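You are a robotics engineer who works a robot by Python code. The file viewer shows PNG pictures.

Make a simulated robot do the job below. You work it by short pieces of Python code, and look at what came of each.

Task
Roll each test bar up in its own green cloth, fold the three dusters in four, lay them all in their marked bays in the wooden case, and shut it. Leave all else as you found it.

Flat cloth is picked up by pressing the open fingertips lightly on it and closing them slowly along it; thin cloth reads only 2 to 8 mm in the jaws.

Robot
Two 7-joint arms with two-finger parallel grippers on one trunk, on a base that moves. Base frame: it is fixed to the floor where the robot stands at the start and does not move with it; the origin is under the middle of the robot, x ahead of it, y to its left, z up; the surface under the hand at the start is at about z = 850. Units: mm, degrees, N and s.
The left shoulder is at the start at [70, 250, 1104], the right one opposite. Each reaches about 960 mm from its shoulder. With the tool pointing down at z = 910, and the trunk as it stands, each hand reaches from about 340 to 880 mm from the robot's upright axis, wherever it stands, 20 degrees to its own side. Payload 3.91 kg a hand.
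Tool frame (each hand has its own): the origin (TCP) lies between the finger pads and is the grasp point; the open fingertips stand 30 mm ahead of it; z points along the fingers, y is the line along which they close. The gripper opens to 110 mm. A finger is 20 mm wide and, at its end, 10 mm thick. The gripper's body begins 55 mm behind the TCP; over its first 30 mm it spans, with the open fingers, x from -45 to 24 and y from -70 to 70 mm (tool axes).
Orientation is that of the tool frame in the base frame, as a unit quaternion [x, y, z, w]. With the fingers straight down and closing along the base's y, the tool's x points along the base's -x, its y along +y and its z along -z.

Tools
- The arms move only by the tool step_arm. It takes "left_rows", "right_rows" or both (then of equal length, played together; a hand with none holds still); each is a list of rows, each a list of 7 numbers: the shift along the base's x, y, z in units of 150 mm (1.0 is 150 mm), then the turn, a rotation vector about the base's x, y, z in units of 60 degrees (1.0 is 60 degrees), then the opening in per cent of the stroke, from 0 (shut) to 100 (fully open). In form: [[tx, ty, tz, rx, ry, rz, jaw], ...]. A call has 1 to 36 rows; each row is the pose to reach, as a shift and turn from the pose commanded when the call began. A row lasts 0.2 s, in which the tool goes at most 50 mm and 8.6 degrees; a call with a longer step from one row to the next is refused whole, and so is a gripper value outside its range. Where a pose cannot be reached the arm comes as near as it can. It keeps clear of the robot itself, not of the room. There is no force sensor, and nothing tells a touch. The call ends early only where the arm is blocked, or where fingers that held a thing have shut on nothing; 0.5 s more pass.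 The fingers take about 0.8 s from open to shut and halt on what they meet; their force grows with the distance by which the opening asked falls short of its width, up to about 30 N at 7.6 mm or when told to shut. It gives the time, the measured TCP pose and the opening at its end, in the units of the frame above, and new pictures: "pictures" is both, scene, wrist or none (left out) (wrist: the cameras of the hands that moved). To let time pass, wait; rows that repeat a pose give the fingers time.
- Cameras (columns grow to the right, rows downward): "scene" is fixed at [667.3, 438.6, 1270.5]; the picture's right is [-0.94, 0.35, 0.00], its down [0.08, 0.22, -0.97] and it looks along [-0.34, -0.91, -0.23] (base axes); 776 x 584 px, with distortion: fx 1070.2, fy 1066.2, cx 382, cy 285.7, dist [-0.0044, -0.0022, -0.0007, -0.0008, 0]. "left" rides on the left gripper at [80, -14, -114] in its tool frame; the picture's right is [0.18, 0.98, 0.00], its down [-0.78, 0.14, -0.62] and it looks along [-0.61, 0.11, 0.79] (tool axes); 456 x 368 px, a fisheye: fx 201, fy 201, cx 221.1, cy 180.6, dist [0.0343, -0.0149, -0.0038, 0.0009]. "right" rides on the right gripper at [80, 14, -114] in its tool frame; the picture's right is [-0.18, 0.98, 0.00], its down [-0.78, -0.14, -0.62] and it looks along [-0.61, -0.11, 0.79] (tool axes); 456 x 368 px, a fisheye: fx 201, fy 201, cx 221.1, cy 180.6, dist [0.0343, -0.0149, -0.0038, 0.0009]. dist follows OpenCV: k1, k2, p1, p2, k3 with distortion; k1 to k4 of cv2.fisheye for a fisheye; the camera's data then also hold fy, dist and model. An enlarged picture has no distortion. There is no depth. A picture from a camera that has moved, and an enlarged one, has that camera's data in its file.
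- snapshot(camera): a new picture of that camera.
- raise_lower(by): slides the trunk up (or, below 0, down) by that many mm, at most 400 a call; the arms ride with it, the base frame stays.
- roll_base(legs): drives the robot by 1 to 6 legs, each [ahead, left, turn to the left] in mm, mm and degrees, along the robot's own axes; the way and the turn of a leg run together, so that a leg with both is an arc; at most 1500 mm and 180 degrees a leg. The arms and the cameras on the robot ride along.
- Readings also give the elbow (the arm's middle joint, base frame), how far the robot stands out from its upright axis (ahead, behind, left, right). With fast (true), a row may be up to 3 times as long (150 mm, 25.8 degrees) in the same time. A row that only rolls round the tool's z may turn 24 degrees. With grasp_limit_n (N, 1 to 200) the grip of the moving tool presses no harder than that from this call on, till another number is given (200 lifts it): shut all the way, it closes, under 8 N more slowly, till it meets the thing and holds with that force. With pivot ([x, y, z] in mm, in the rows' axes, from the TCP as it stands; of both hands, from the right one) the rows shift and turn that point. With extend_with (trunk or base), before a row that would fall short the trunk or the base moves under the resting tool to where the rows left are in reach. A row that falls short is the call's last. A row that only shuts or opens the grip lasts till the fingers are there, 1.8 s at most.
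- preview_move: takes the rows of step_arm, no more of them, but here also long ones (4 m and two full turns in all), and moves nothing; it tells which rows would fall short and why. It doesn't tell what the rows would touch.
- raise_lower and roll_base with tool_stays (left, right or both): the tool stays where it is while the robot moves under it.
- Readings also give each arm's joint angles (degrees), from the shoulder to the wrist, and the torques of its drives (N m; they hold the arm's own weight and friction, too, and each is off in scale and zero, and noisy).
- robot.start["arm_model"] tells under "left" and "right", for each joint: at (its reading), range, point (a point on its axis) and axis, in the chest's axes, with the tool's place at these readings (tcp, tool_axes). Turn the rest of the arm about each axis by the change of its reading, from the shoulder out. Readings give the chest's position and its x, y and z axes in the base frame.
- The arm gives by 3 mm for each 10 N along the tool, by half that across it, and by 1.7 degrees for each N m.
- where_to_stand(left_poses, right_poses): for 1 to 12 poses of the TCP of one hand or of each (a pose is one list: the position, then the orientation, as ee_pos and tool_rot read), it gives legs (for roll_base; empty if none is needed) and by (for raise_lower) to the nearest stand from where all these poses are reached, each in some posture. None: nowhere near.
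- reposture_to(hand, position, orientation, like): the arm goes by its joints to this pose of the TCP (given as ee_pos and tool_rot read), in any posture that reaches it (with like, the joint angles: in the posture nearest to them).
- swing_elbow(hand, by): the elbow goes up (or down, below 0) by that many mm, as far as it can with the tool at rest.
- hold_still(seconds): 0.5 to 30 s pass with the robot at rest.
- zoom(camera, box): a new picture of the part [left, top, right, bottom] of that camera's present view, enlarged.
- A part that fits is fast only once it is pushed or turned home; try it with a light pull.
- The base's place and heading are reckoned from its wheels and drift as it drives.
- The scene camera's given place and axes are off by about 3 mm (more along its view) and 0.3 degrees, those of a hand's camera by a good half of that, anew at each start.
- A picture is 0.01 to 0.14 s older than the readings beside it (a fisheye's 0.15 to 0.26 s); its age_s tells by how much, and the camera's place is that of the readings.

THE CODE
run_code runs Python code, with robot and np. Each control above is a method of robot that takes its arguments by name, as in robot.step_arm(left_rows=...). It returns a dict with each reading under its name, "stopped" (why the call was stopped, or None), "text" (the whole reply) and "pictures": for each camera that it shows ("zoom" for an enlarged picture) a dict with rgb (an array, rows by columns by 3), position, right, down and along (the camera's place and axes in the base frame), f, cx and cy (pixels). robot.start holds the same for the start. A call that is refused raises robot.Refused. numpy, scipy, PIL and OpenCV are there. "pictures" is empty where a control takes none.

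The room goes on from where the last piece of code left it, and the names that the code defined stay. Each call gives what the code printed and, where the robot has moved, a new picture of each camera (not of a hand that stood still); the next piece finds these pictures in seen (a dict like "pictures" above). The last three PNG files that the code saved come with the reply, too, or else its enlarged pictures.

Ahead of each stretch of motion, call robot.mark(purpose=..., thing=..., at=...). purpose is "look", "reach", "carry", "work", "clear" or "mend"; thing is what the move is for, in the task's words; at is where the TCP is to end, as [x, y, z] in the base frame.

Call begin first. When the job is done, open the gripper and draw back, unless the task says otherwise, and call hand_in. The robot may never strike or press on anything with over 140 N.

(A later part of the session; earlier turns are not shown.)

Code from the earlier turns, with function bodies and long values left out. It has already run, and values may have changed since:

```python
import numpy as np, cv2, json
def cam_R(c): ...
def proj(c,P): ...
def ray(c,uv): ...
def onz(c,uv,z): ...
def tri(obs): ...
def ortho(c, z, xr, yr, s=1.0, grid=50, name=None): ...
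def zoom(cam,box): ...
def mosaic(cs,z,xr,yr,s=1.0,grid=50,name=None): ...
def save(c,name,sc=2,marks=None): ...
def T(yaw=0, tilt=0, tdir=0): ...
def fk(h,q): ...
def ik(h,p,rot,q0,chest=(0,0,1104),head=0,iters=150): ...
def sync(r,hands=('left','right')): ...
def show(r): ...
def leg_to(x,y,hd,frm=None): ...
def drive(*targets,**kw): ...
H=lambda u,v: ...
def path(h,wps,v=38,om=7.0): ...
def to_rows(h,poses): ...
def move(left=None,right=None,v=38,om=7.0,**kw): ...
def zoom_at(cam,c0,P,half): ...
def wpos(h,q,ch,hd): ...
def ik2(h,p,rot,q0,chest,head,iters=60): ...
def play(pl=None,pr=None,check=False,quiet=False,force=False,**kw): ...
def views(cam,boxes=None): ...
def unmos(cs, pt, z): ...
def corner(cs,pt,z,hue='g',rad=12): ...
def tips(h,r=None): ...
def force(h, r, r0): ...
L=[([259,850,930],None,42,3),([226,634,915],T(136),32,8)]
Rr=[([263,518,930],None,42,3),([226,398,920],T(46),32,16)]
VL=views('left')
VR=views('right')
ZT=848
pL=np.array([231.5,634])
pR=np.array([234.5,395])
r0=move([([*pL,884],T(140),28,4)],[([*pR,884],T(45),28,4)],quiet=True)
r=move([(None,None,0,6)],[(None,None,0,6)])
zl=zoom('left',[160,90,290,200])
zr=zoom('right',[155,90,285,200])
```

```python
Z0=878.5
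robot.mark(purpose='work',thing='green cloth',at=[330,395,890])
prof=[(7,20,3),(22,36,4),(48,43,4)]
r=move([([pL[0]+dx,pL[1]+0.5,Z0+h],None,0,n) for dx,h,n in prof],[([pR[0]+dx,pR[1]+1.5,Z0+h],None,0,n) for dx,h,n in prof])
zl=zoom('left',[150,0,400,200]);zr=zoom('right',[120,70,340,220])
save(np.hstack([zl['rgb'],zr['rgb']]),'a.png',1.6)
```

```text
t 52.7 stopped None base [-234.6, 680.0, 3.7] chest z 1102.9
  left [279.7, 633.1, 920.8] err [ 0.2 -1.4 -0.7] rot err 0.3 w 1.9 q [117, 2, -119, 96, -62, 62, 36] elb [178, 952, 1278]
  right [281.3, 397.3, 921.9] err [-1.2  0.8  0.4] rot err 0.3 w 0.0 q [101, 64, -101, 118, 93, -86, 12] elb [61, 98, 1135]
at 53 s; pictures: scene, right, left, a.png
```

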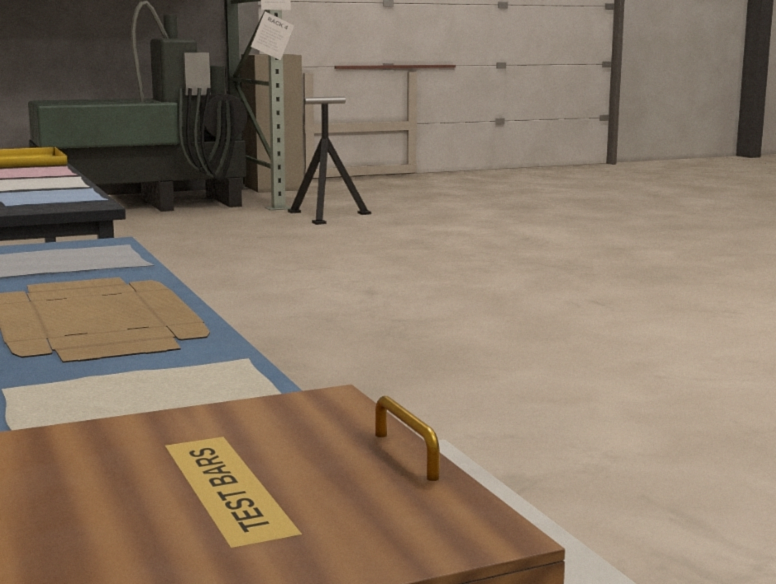

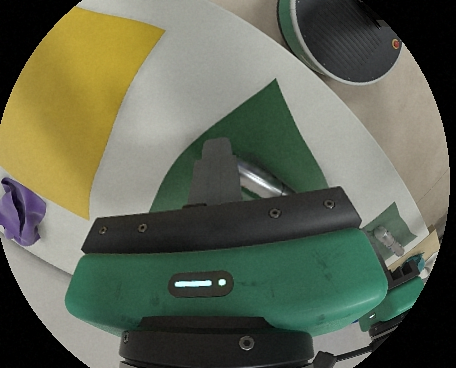

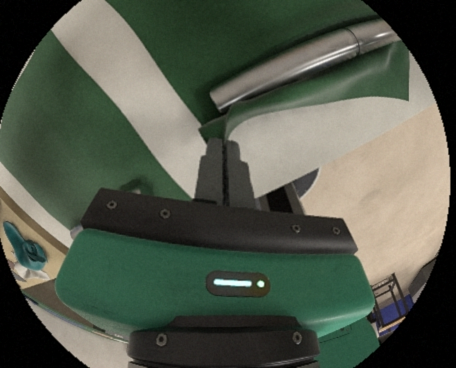

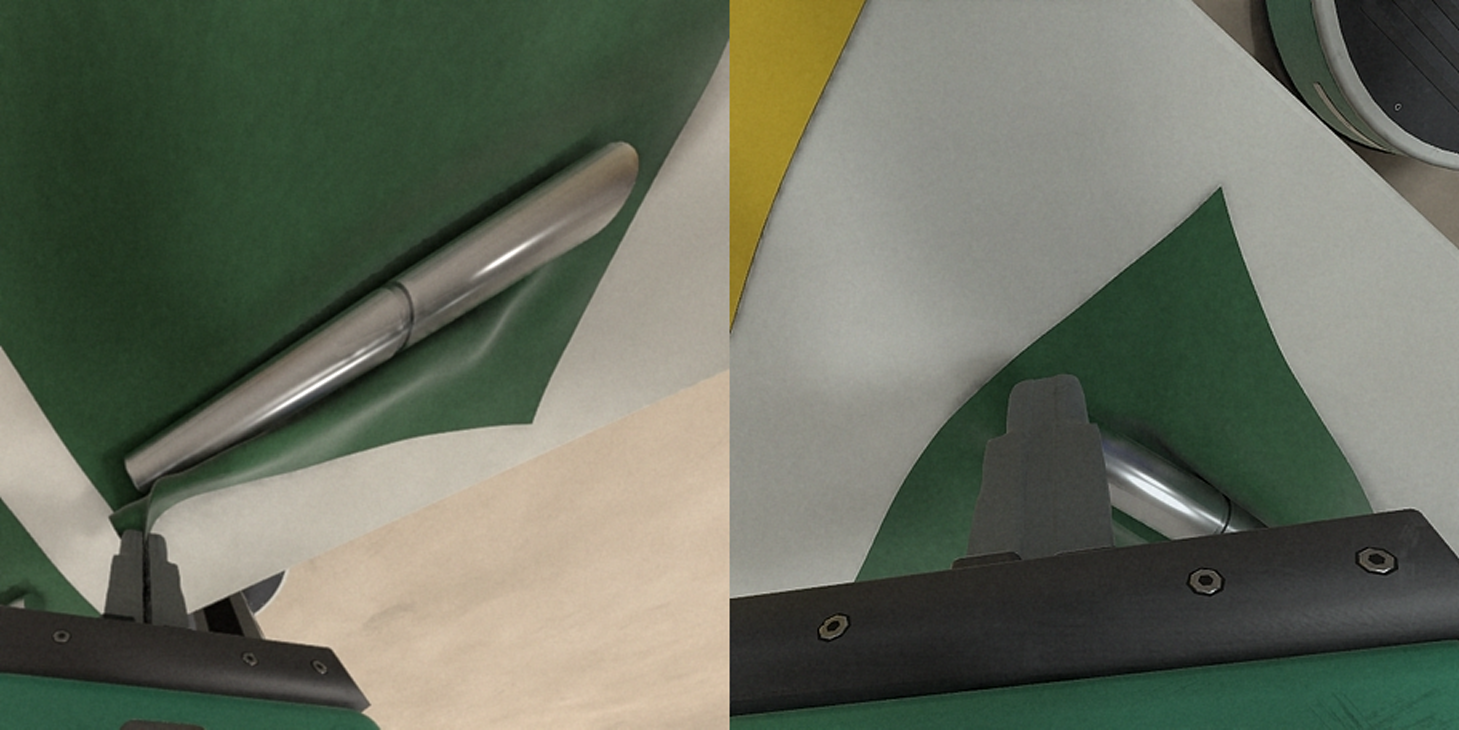

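```python
VL=views('left');VR=views('right')
mosaic(VL,ZT,(150,520),(330,720),2.2,25,'a.png');mosaic(VR,ZT,(150,400),(300,560),3,25,'b.png');
print(onz(zl,[(130/1.6,472/1.6),(625/1.6,168/1.6)],863))
```

```text
[[312.10521745 621.14845206 863.        ]
 [312.90090296 411.56436588 863.        ]]
at 53 s; pictures: a.png, b.png
```

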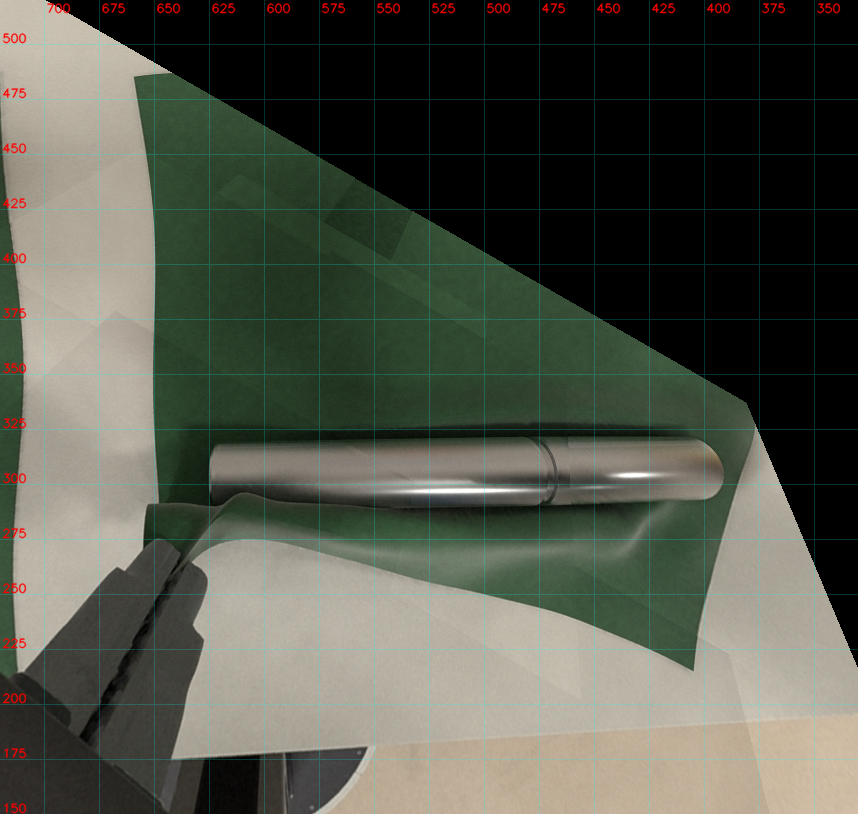

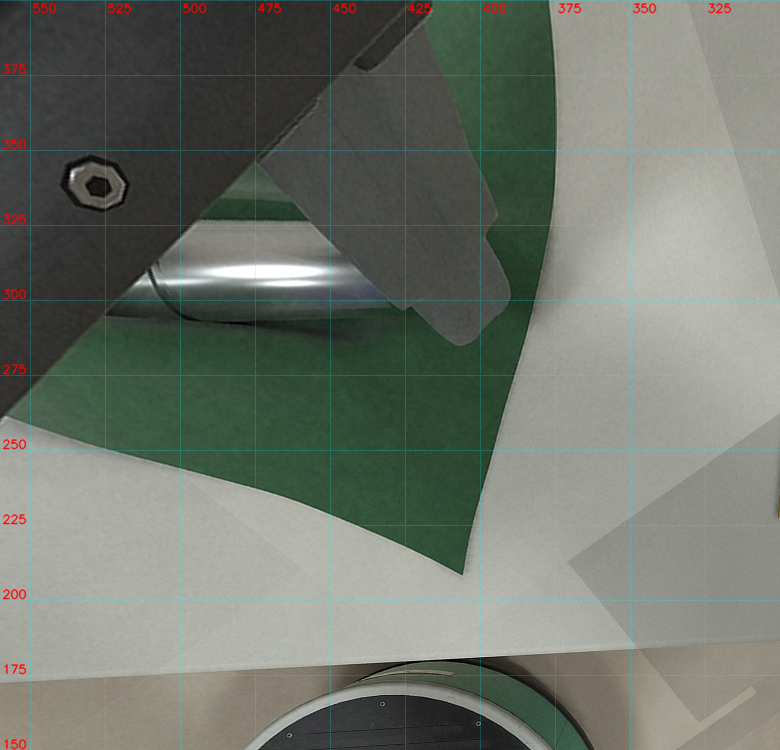

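```python
robot.mark(purpose='mend',thing='green cloth',at=[239,422,877])
c0=np.array([239.5,421.5]); yv=np.array([-np.sin(np.radians(27)),np.cos(np.radians(27))])
r0=move(right=[([250,415,905],T(32),42,3),([*c0,884],T(27),42,3)],quiet=True)
r=move(right=[([*c0,877],None,42,2),([*(c0+13*yv),877],None,0,8)])
print(force('right',r,r0))
zr=zoom('right',[155,90,285,200]); save(zr,'a.png',1.6)
```

```text
t 57.4 stopped None base [-234.6, 680.0, 3.7] chest z 1103.7
  left [279.5, 633.1, 920.7] err [ 0.  -1.4 -0.8] rot err 0.3 w 1.9 q [117, 1, -119, 96, -62, 62, 36] elb [178, 951, 1278]
  right [233.3, 433.1, 879.0] err [-0.3  0.   2. ] rot err 0.3 w 2.1 q [97, 63, -104, 127, 88, -82, 40] elb [70, 104, 1123]
[ 2.  -0.2  6.1]
at 57 s; pictures: scene, right, a.png
```

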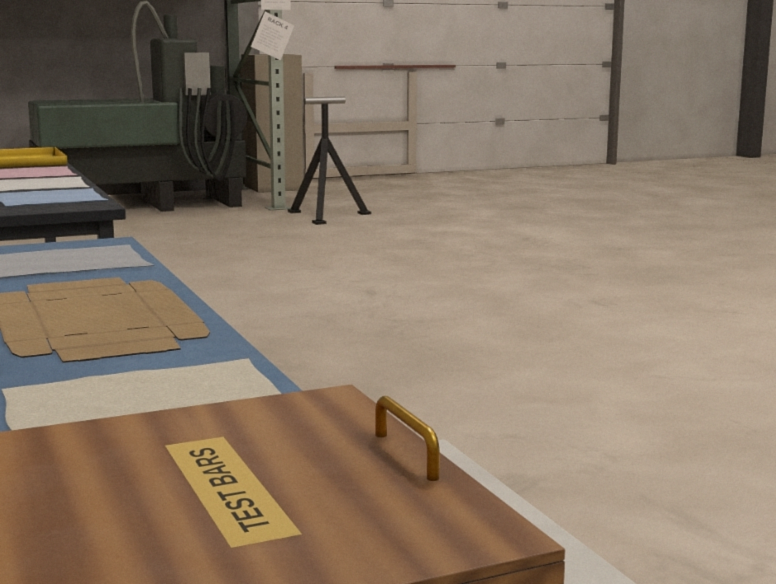

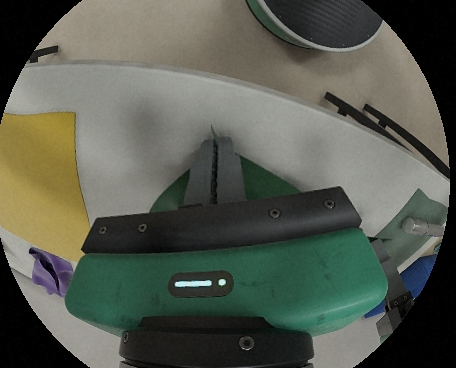

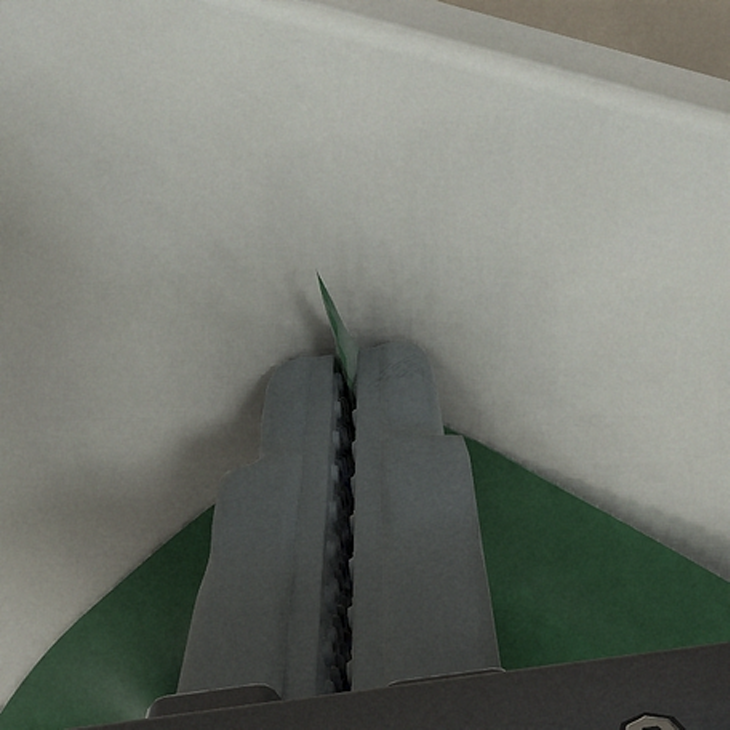

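```python
robot.mark(purpose='work',thing='green cloth',at=[342,420,890])
r=move([(None,None,0,6),([312,634,Z0+43],None,0,4)],[([255,425,Z0+30],None,0,3),([282,420,Z0+44],None,0,3),([314,419,Z0+44],None,0,4)])
VL=views('left'); mosaic(VL,ZT+20,(200,480),(330,720),2.2,25,'a.png');
zl=zoom('left',[150,0,400,200]);zr=zoom('right',[120,70,340,220])
save(np.hstack([zl['rgb'],zr['rgb']]),'b.png',1.6)
```

```text
t 60.6 stopped None base [-234.6, 680.0, 3.7] chest z 1103.2
  left [312.0, 632.9, 920.7] err [ 0.  -1.1 -0.8] rot err 0.3 w 1.9 q [115, 1, -119, 90, -62, 64, 32] elb [184, 949, 1265]
  right [313.3, 419.6, 922.7] err [-0.7  0.6  0.2] rot err 0.3 w 1.9 q [100, 58, -101, 113, 94, -86, 30] elb [92, 121, 1140]
at 61 s; pictures: scene, right, left, a.png, b.png
```

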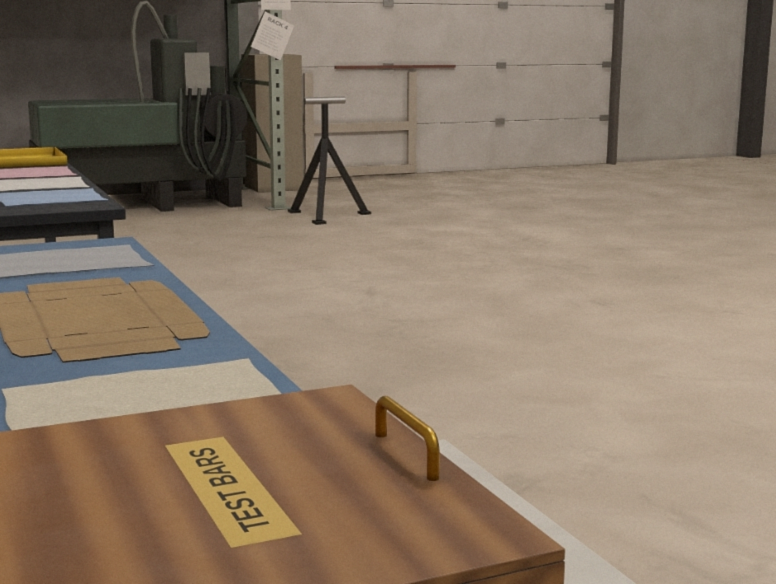

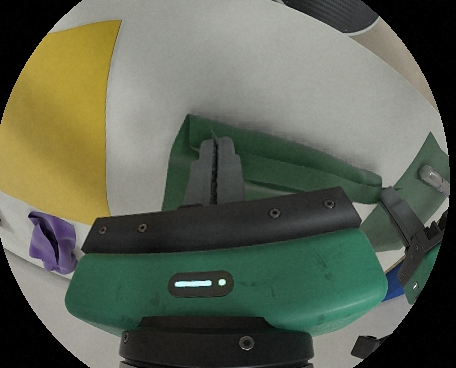

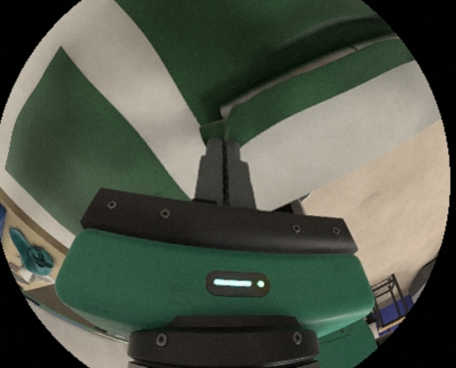

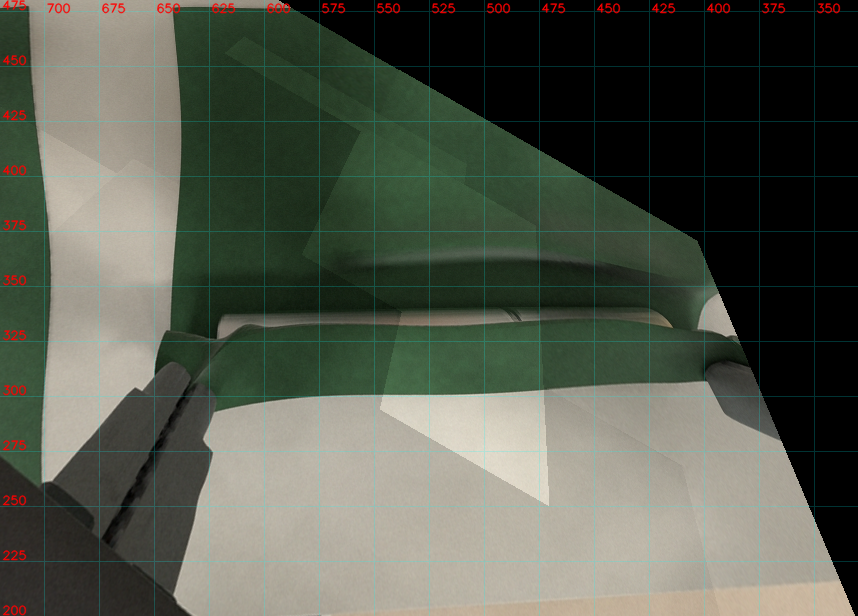

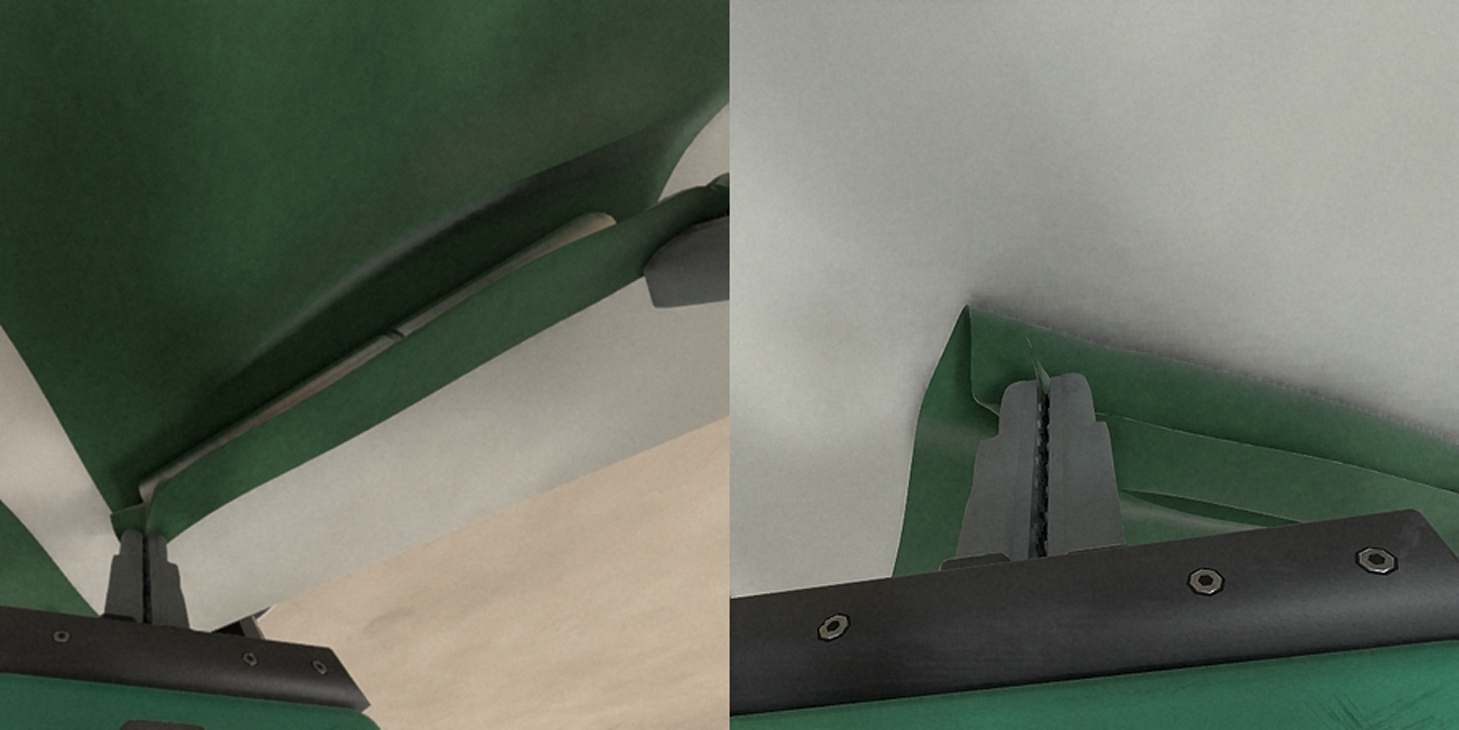

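```python
def tipp(tip,rot): return np.array(tip,float)-rot.apply([0,0,30.])
ZS=848.5
def wp(x,y,h,rot,w=None,n=None): return (tipp([x,y,ZS+h],rot),rot,w,n)
L=[wp(340,634,40,T(140,14,180),0,4),wp(360,634,20,T(140,30,180),0,4)]
Rr=[wp(342,419,41,T(27,14,180),0,4),wp(362,419,21,T(27,30,180),0,4)]
r=move(L,Rr)
zl=zoom('left',[150,0,400,200]);zr=zoom('right',[120,70,340,220])
save(np.hstack([zl['rgb'],zr['rgb']]),'b.png',1.6)
```

```text
t 62.7 stopped None base [-234.6, 680.0, 3.7] chest z 1102.6
  left [375.9, 633.1, 894.0] err [ 0.9 -0.9 -0.5] rot err 0.2 w 1.9 q [98, -7, -115, 50, -45, 96, 7] elb [214, 893, 1147]
  right [375.9, 420.0, 895.2] err [-1.1  1.  -0.3] rot err 0.3 w 1.9 q [94, 42, -103, 79, 114, -104, 13] elb [173, 202, 1122]
at 63 s; pictures: scene, right, left, b.png
```

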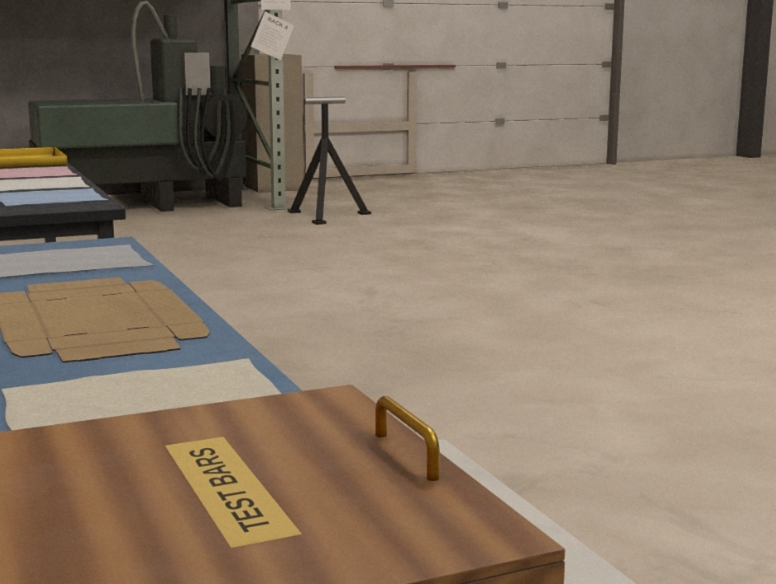

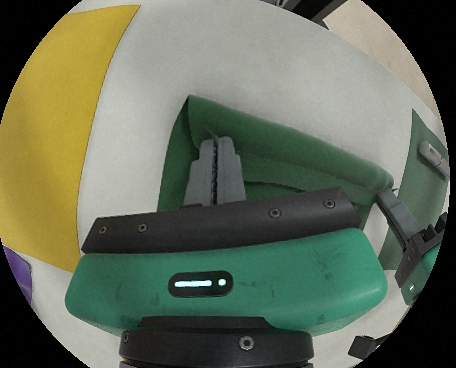

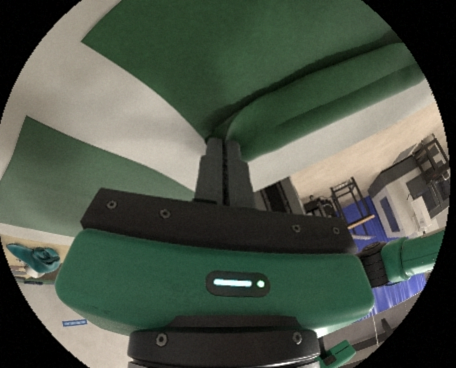

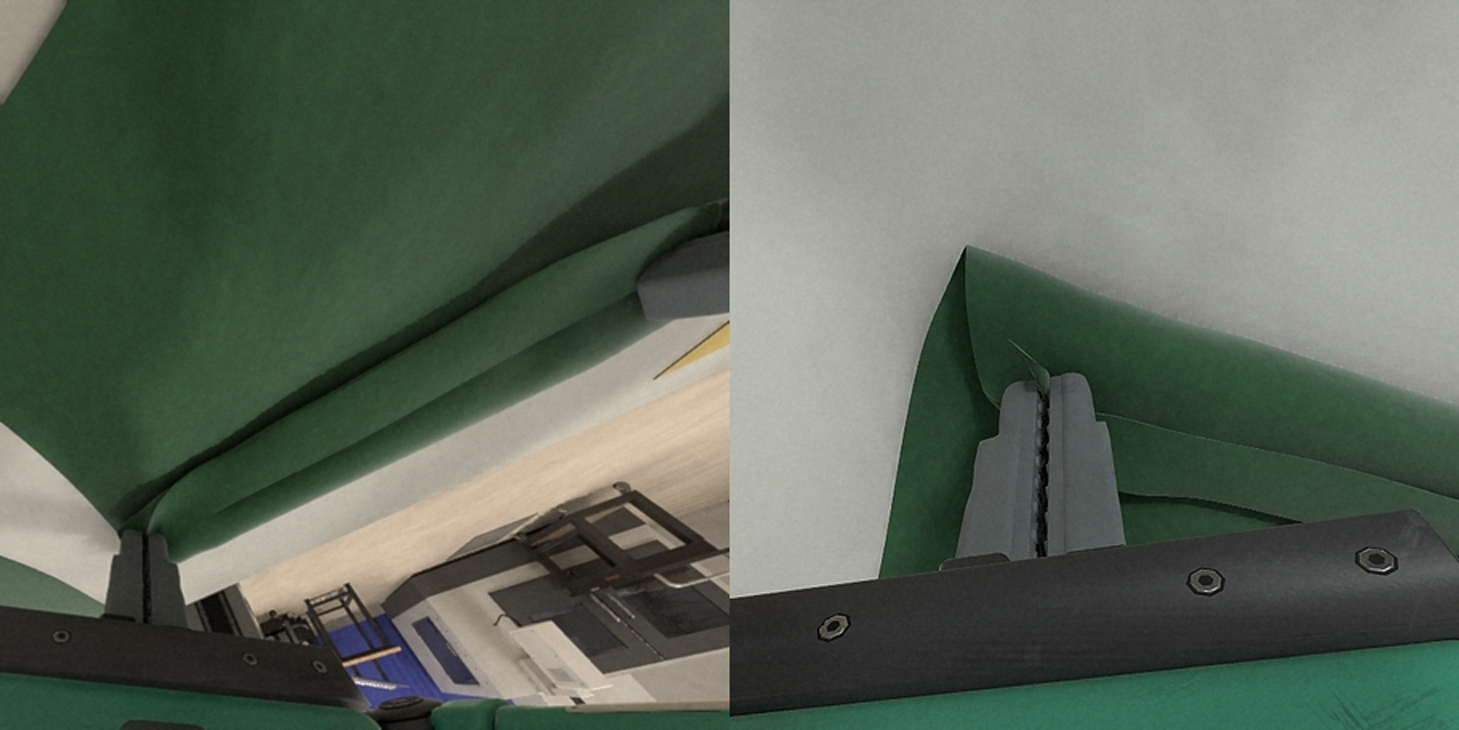

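```python
robot.mark(purpose='clear',thing='green cloth',at=[385,420,950])
L=[wp(362,634,20,T(140,30,180),26,3),wp(385,640,45,T(138,25,180),30,3),wp(370,690,90,T(110,0,180),30,6)]
Rr=[wp(364,419,21,T(27,30,180),26,3),wp(387,417,46,T(25,25,180),30,3),wp(385,450,90,T(1,0,180),60,6)]
r=move(L,Rr)
VL=views('left');VR=views('right'); mosaic(VL,ZT+15,(250,520),(330,720),2.2,25,'a.png');mosaic(VR,ZT+15,(250,520),(330,720),2.2,25,'b.png');
```

```text
t 70.8 stopped None base [-234.6, 680.0, 3.7] chest z 1103.6
  left [370.1, 688.8, 968.1] err [ 0.1 -1.2 -0.4] rot err 0.5 w 30.8 q [114, 8, -114, 83, -64, 74, -8] elb [183, 999, 1255]
  right [384.1, 451.0, 968.6] err [-0.9  1.   0.1] rot err 0.4 w 59.9 q [105, 48, -102, 98, 100, -88, 51] elb [139, 169, 1173]
at 71 s; pictures: scene, right, left, a.png, b.png
```

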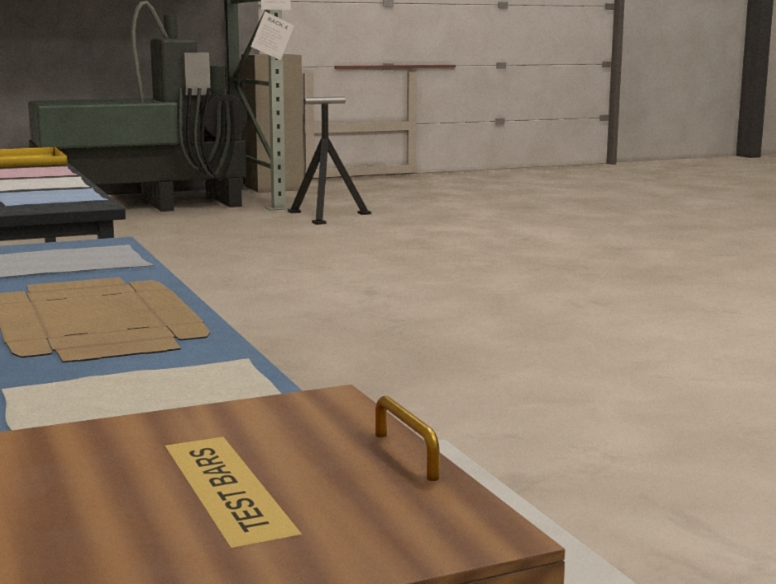

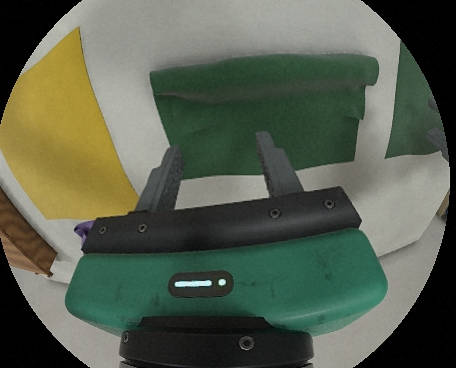

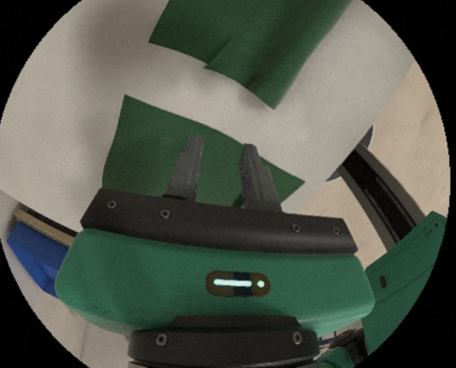

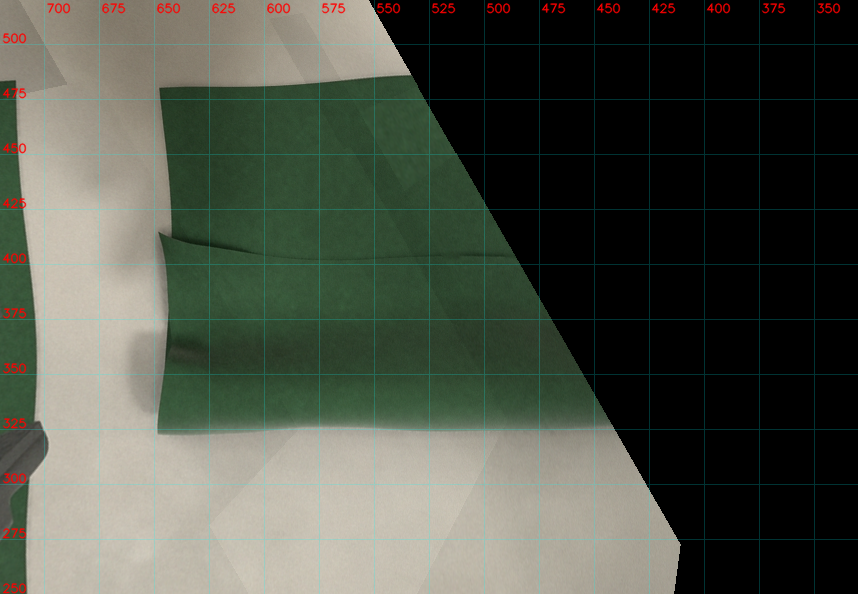

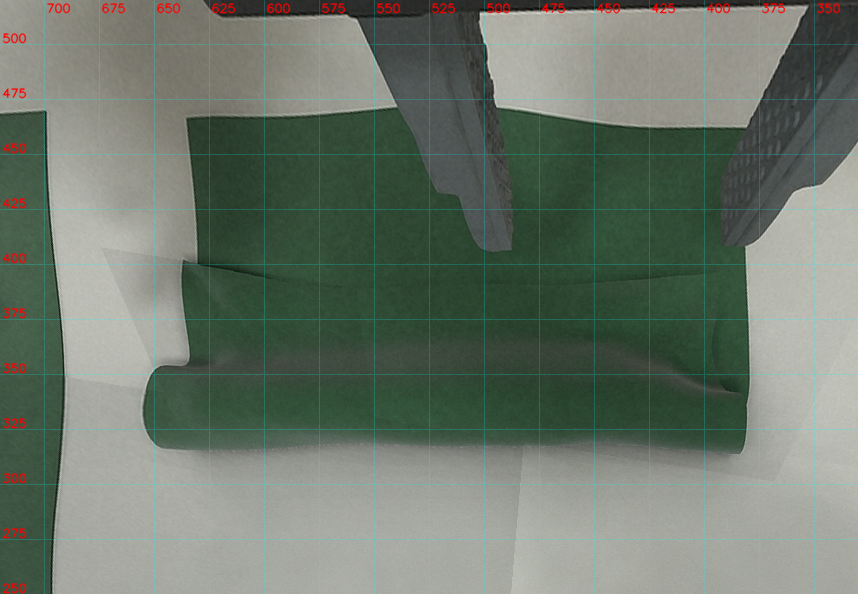

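```python
def stroke(xc,yc,yaw,r=15.5,ph0=-35,ph1=60,press=2.0,w=110,step=6.0,lead=True,hb=None):
    # finger tips ride on top of the roll, whose middle starts at (xc,yc); rolls along the direction yaw
    hb=r if hb is None else hb
    u=np.array([np.cos(np.radians(yaw)),np.sin(np.radians(yaw))]); a0=np.radians(ph0);a1=np.radians(ph1); F=9.0
    S=-a0*r+2*F+a1*r; n=int(np.ceil(S/step)); out=[]
    for d in np.linspace(0,S,n+1):
        if d<-a0*r: ph=a0+d/r; off=-F
        elif d<-a0*r+2*F: ph=0; off=-F+(d+a0*r)
        else: ph=(d+a0*r-2*F)/r; off=F
        rr=r-press
        out.append((np.r_[np.array([xc,yc])+u*(d+rr*np.sin(ph)+off),ZS+hb+rr*np.cos(ph)+30],w))
    return out,S
def do_stroke(h,xc,yc,yaw,rot,lift=True,**kw):
    st,S=stroke(xc,yc,yaw,**kw); w=st[0][1]
    u=np.array([np.cos(np.radians(yaw)),np.sin(np.radians(yaw)),0])
    top=max(p[2] for p,_ in st)
    pre=[(np.r_[(st[0][0]-6*u)[:2],top+12],rot,w),(st[0][0],rot,w,2)]
    ps=path(h,pre)+[(p,rot,w) for p,_ in st[1:]]
    if lift: ps+=[(st[-1][0]+4*u+[0,0,8],rot,w),(np.r_[(st[-1][0]+3*u)[:2],top+16],rot,w)]
    return ps,S
robot.mark(purpose='work',thing='test bar in its green cloth',at=[400,517,900])
ps,S=do_stroke('right',336,517,0.5,T(0.5),lift=False)
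print(S,np.array([p[0] for p in ps]).round(1))
play(None,ps,check=True)
```

```text
43.6999732356165 [[361.1 472.3 954.3]
 [329.2 501.9 934.7]
 [313.3 516.8 919.5]
 [316.  516.8 910.4]
 [319.3 516.9 905.1]
 [329.  516.9 907.1]
 [339.4 517.  907.5]
 [350.3 517.1 907.5]
 [361.2 517.2 907.5]
 [372.2 517.3 907.5]
 [382.3 517.4 906.7]
 [391.9 517.5 904.4]
 [400.4 517.6 900.8]]
13 rows: every row is in reach
at 71 s; pictures: scene
```

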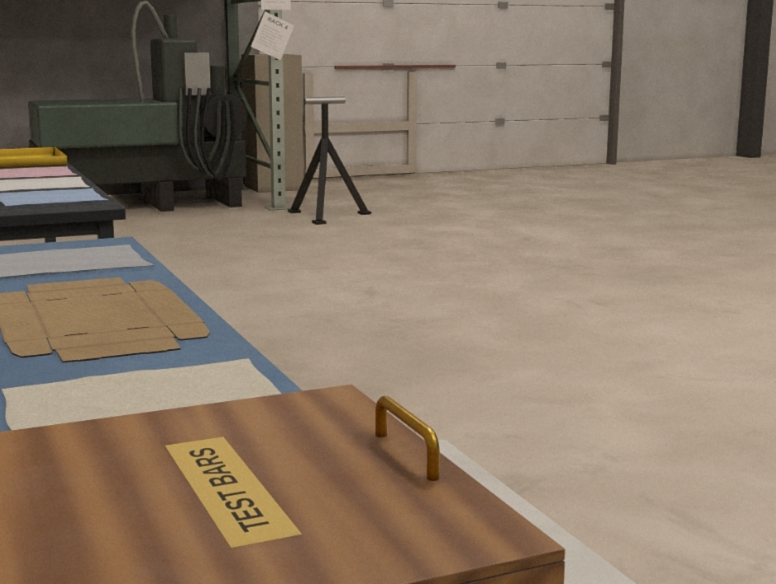

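```python
ps,S=do_stroke('right',336,517,0.5,T(0.5),lift=False,r=15,hb=14,step=5)
r=play(None,ps)
VR=views('right'); mosaic(VR,ZT+15,(250,520),(330,720),2.2,25,'a.png');
zr=zoom('right',[60,40,400,215]); save(zr,'b.png',2)
VL=views('left'); mosaic(VL,ZT+15,(250,520),(330,720),2.2,25,'c.png');
```

```text
t 74.2 stopped None base [-234.6, 680.0, 3.7] chest z 1103.4
  left [370.0, 688.9, 967.9] err [ 0.  -1.1 -0.6] rot err 0.4 w 30.8 q [114, 8, -114, 83, -64, 74, -8] elb [183, 999, 1255]
  right [398.3, 518.3, 899.3] err [-0.8  0.7  0.3] rot err 0.3 w 110.0 q [99, 39, -104, 95, 96, -81, 58] elb [182, 219, 1148]
at 74 s; pictures: scene, right, a.png, b.png, c.png
```

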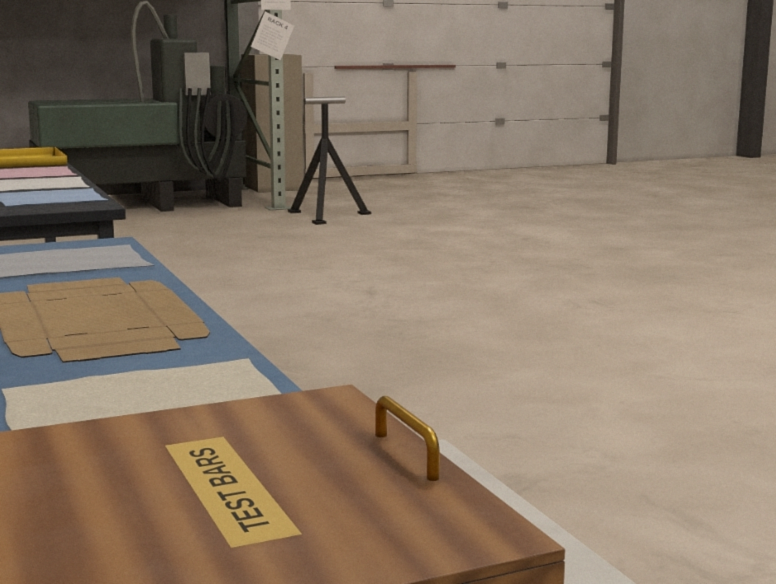

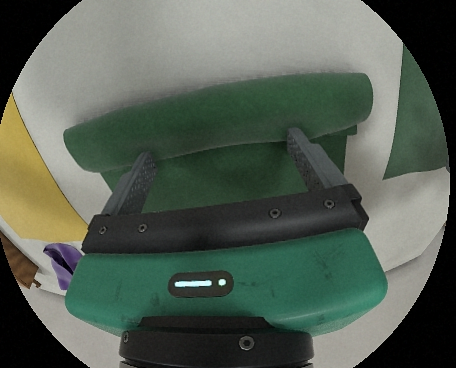

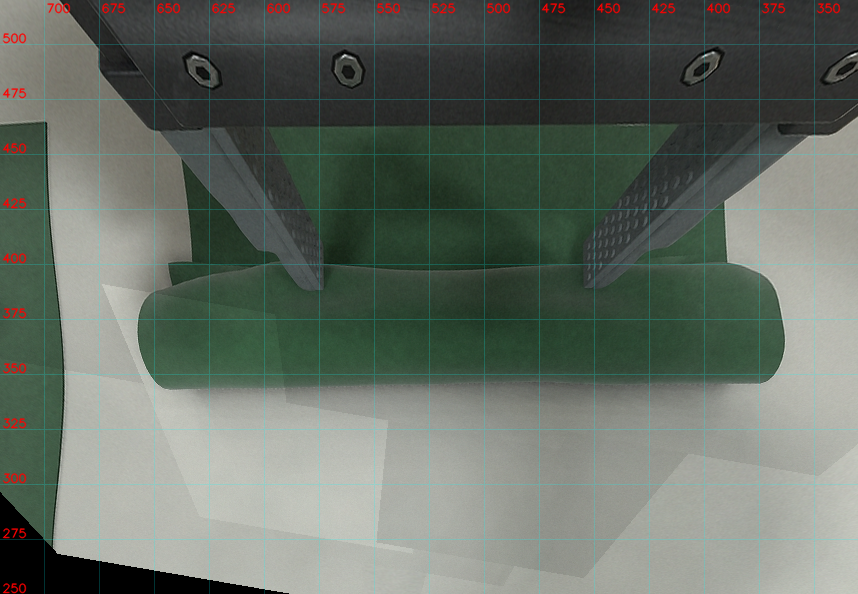

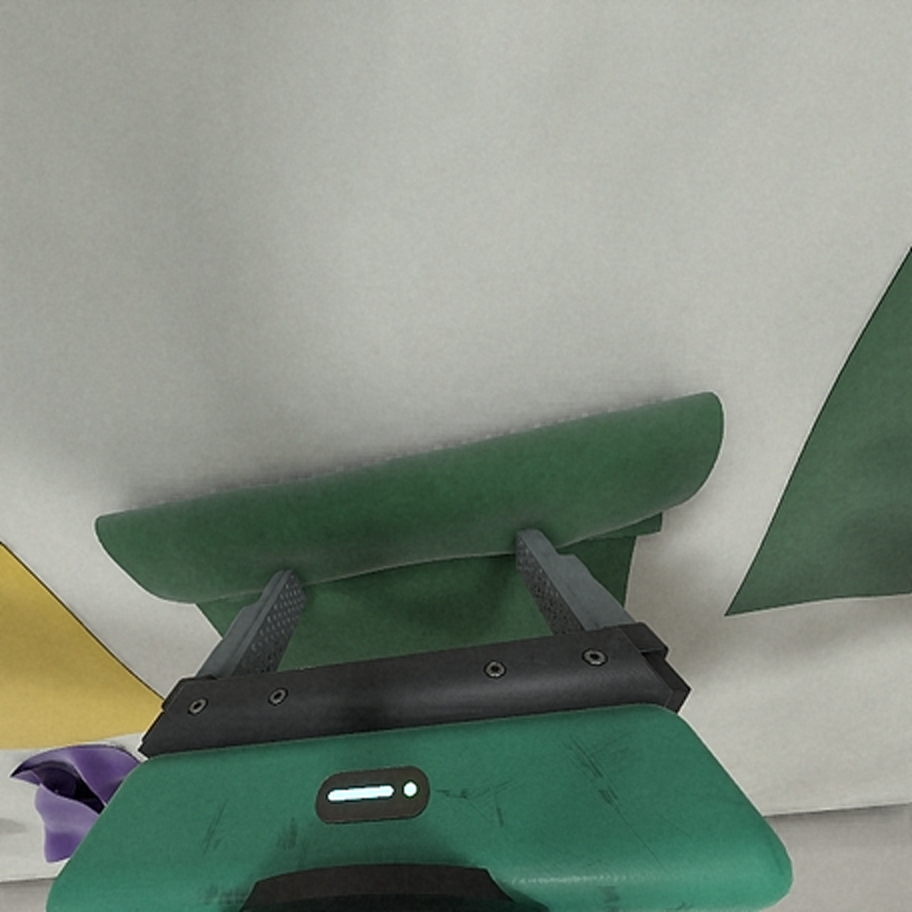

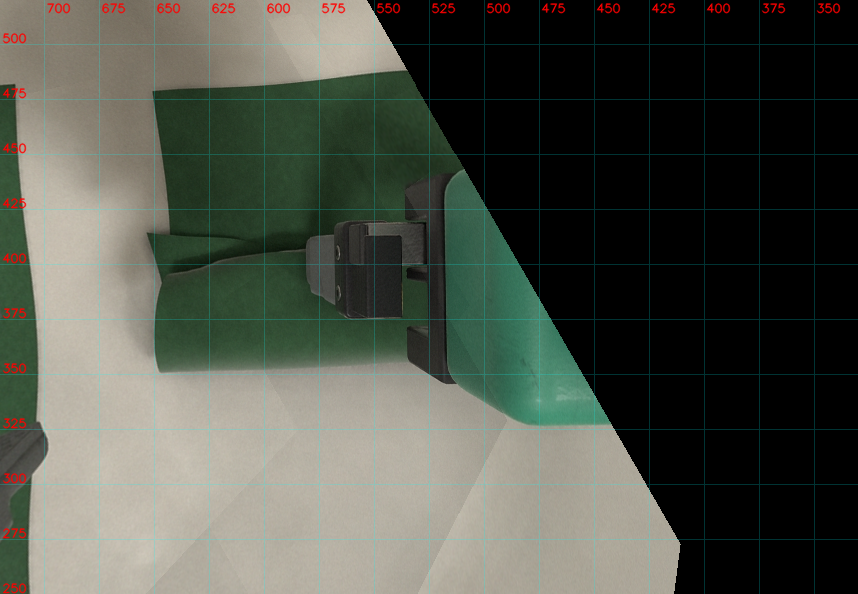

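```python
r0=move(right=[([402,517.5,912],None,None,2),([370,517.5,925],None,None,2),([352,517.5,916],None,None,2)],quiet=True)
r=move(right=[([353,517.5,904],None,None,2)]); print(force('right',r,r0))
VR=views('right'); mosaic(VR,ZT+15,(250,520),(330,720),2.2,25,'a.png');
```

```text
t 77.2 stopped None base [-234.6, 680.0, 3.7] chest z 1103.5
  left [370.0, 688.8, 967.9] err [ 0.  -1.2 -0.6] rot err 0.4 w 30.8 q [114, 8, -114, 83, -64, 74, -8] elb [183, 999, 1255]
  right [352.4, 518.3, 905.1] err [-0.6  0.8  1.1] rot err 0.2 w 110.0 q [100, 43, -104, 104, 95, -81, 63] elb [168, 200, 1153]
[-0.3  0.5  2.1]
at 77 s; pictures: scene, right, a.png
```

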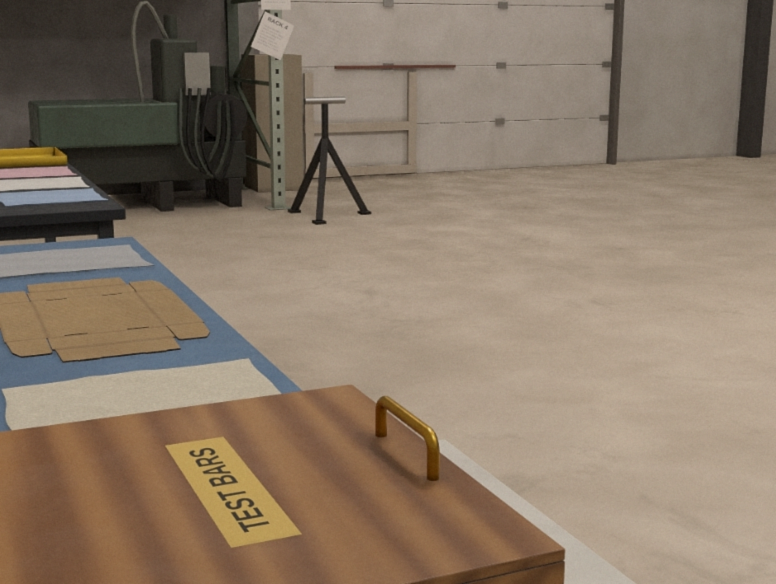

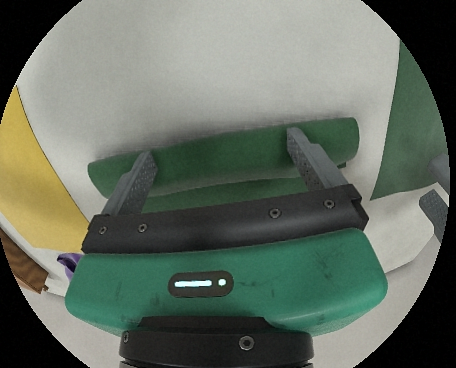

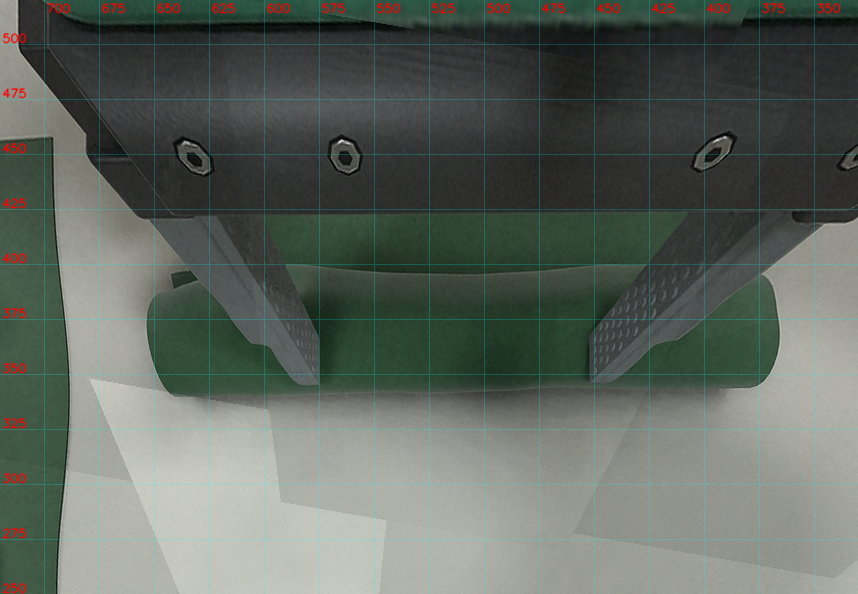

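```python
st,S=stroke(361,517.5,0.5,r=15,hb=12.5,press=3,ph0=0,ph1=55,step=5)
r=play(None,[(p,T(0.5),110) for p,_ in st]); print(S)
VR=views('right'); mosaic(VR,ZT+13,(280,550),(330,720),2.2,25,'a.png');
VL=views('left'); mosaic(VL,ZT+13,(280,550),(330,720),2.2,25,'c.png');
```

```text
t 79.3 stopped None base [-234.5, 680.0, 3.7] chest z 1103.9
  left [369.9, 689.2, 967.6] err [-0.1 -0.8 -0.9] rot err 0.4 w 30.8 q [113, 8, -114, 83, -64, 74, -8] elb [184, 999, 1254]
  right [413.4, 519.7, 906.6] err [1.2 1.8 8.7] rot err 0.3 w 110.0 q [99, 38, -104, 92, 97, -81, 56] elb [187, 227, 1151]
32.39896632895322
at 80 s; pictures: scene, right, a.png, c.png
```

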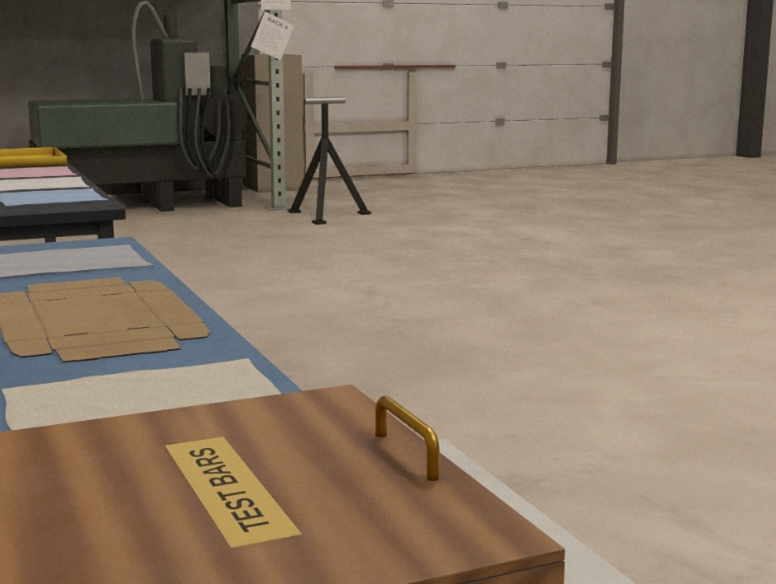

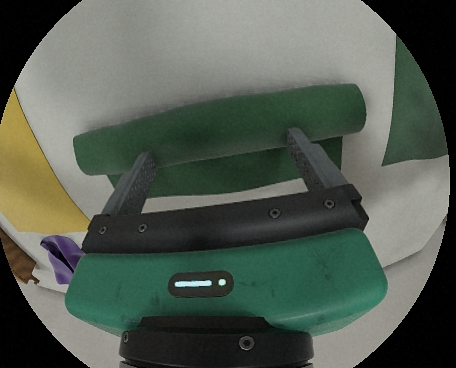

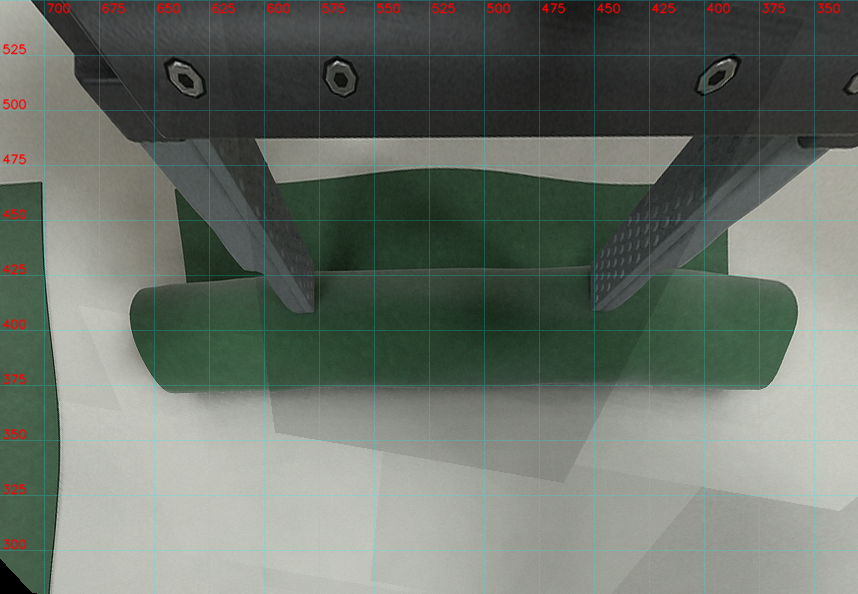

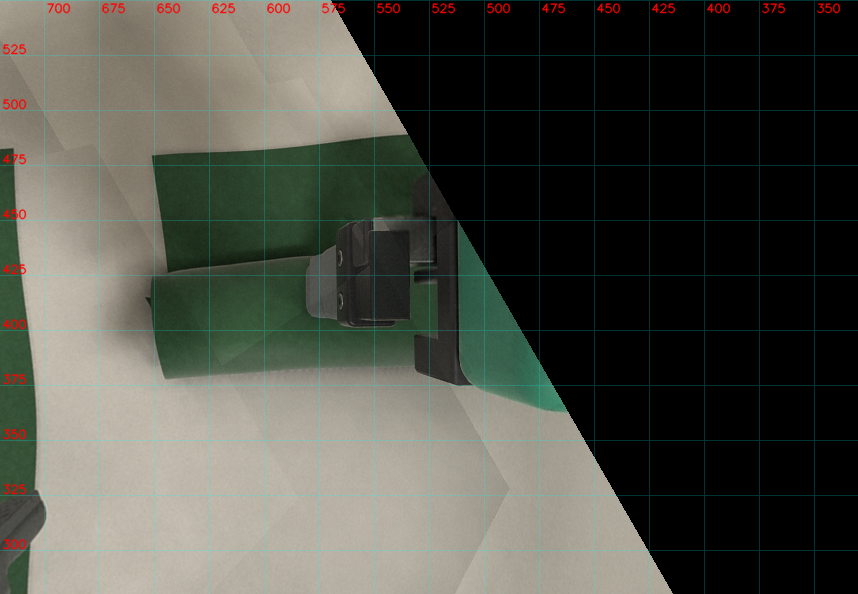

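```python
ps=[]
for ph in np.radians([8,25,42,58]):
    ps.append((np.array([401+15*ph+12.5*np.sin(ph)+9,518,ZS+14.5+12.5*np.cos(ph)+30]),T(0.5),110))
r=play(None,ps); print(np.array([p[0] for p in ps]).round(1))
VR=views('right'); mosaic(VR,ZT+13,(280,550),(330,720),2.2,25,'a.png');
VL=views('left'); mosaic(VL,ZT+13,(280,550),(330,720),2.2,25,'c.png');
```

```text
t 83.6 stopped None base [-234.6, 680.0, 3.7] chest z 1103.6
  left [370.5, 689.0, 967.8] err [ 0.5 -1.  -0.7] rot err 0.4 w 30.8 q [114, 8, -114, 83, -64, 74, -8] elb [183, 999, 1255]
  right [435.9, 519.1, 899.8] err [0.1 1.1 0.2] rot err 0.3 w 110.0 q [98, 36, -103, 87, 97, -81, 53] elb [194, 238, 1145]
[[413.8 518.  905.4]
 [421.8 518.  904.3]
 [429.4 518.  902.3]
 [435.8 518.  899.6]]
at 84 s; pictures: scene, right, a.png, c.png
```

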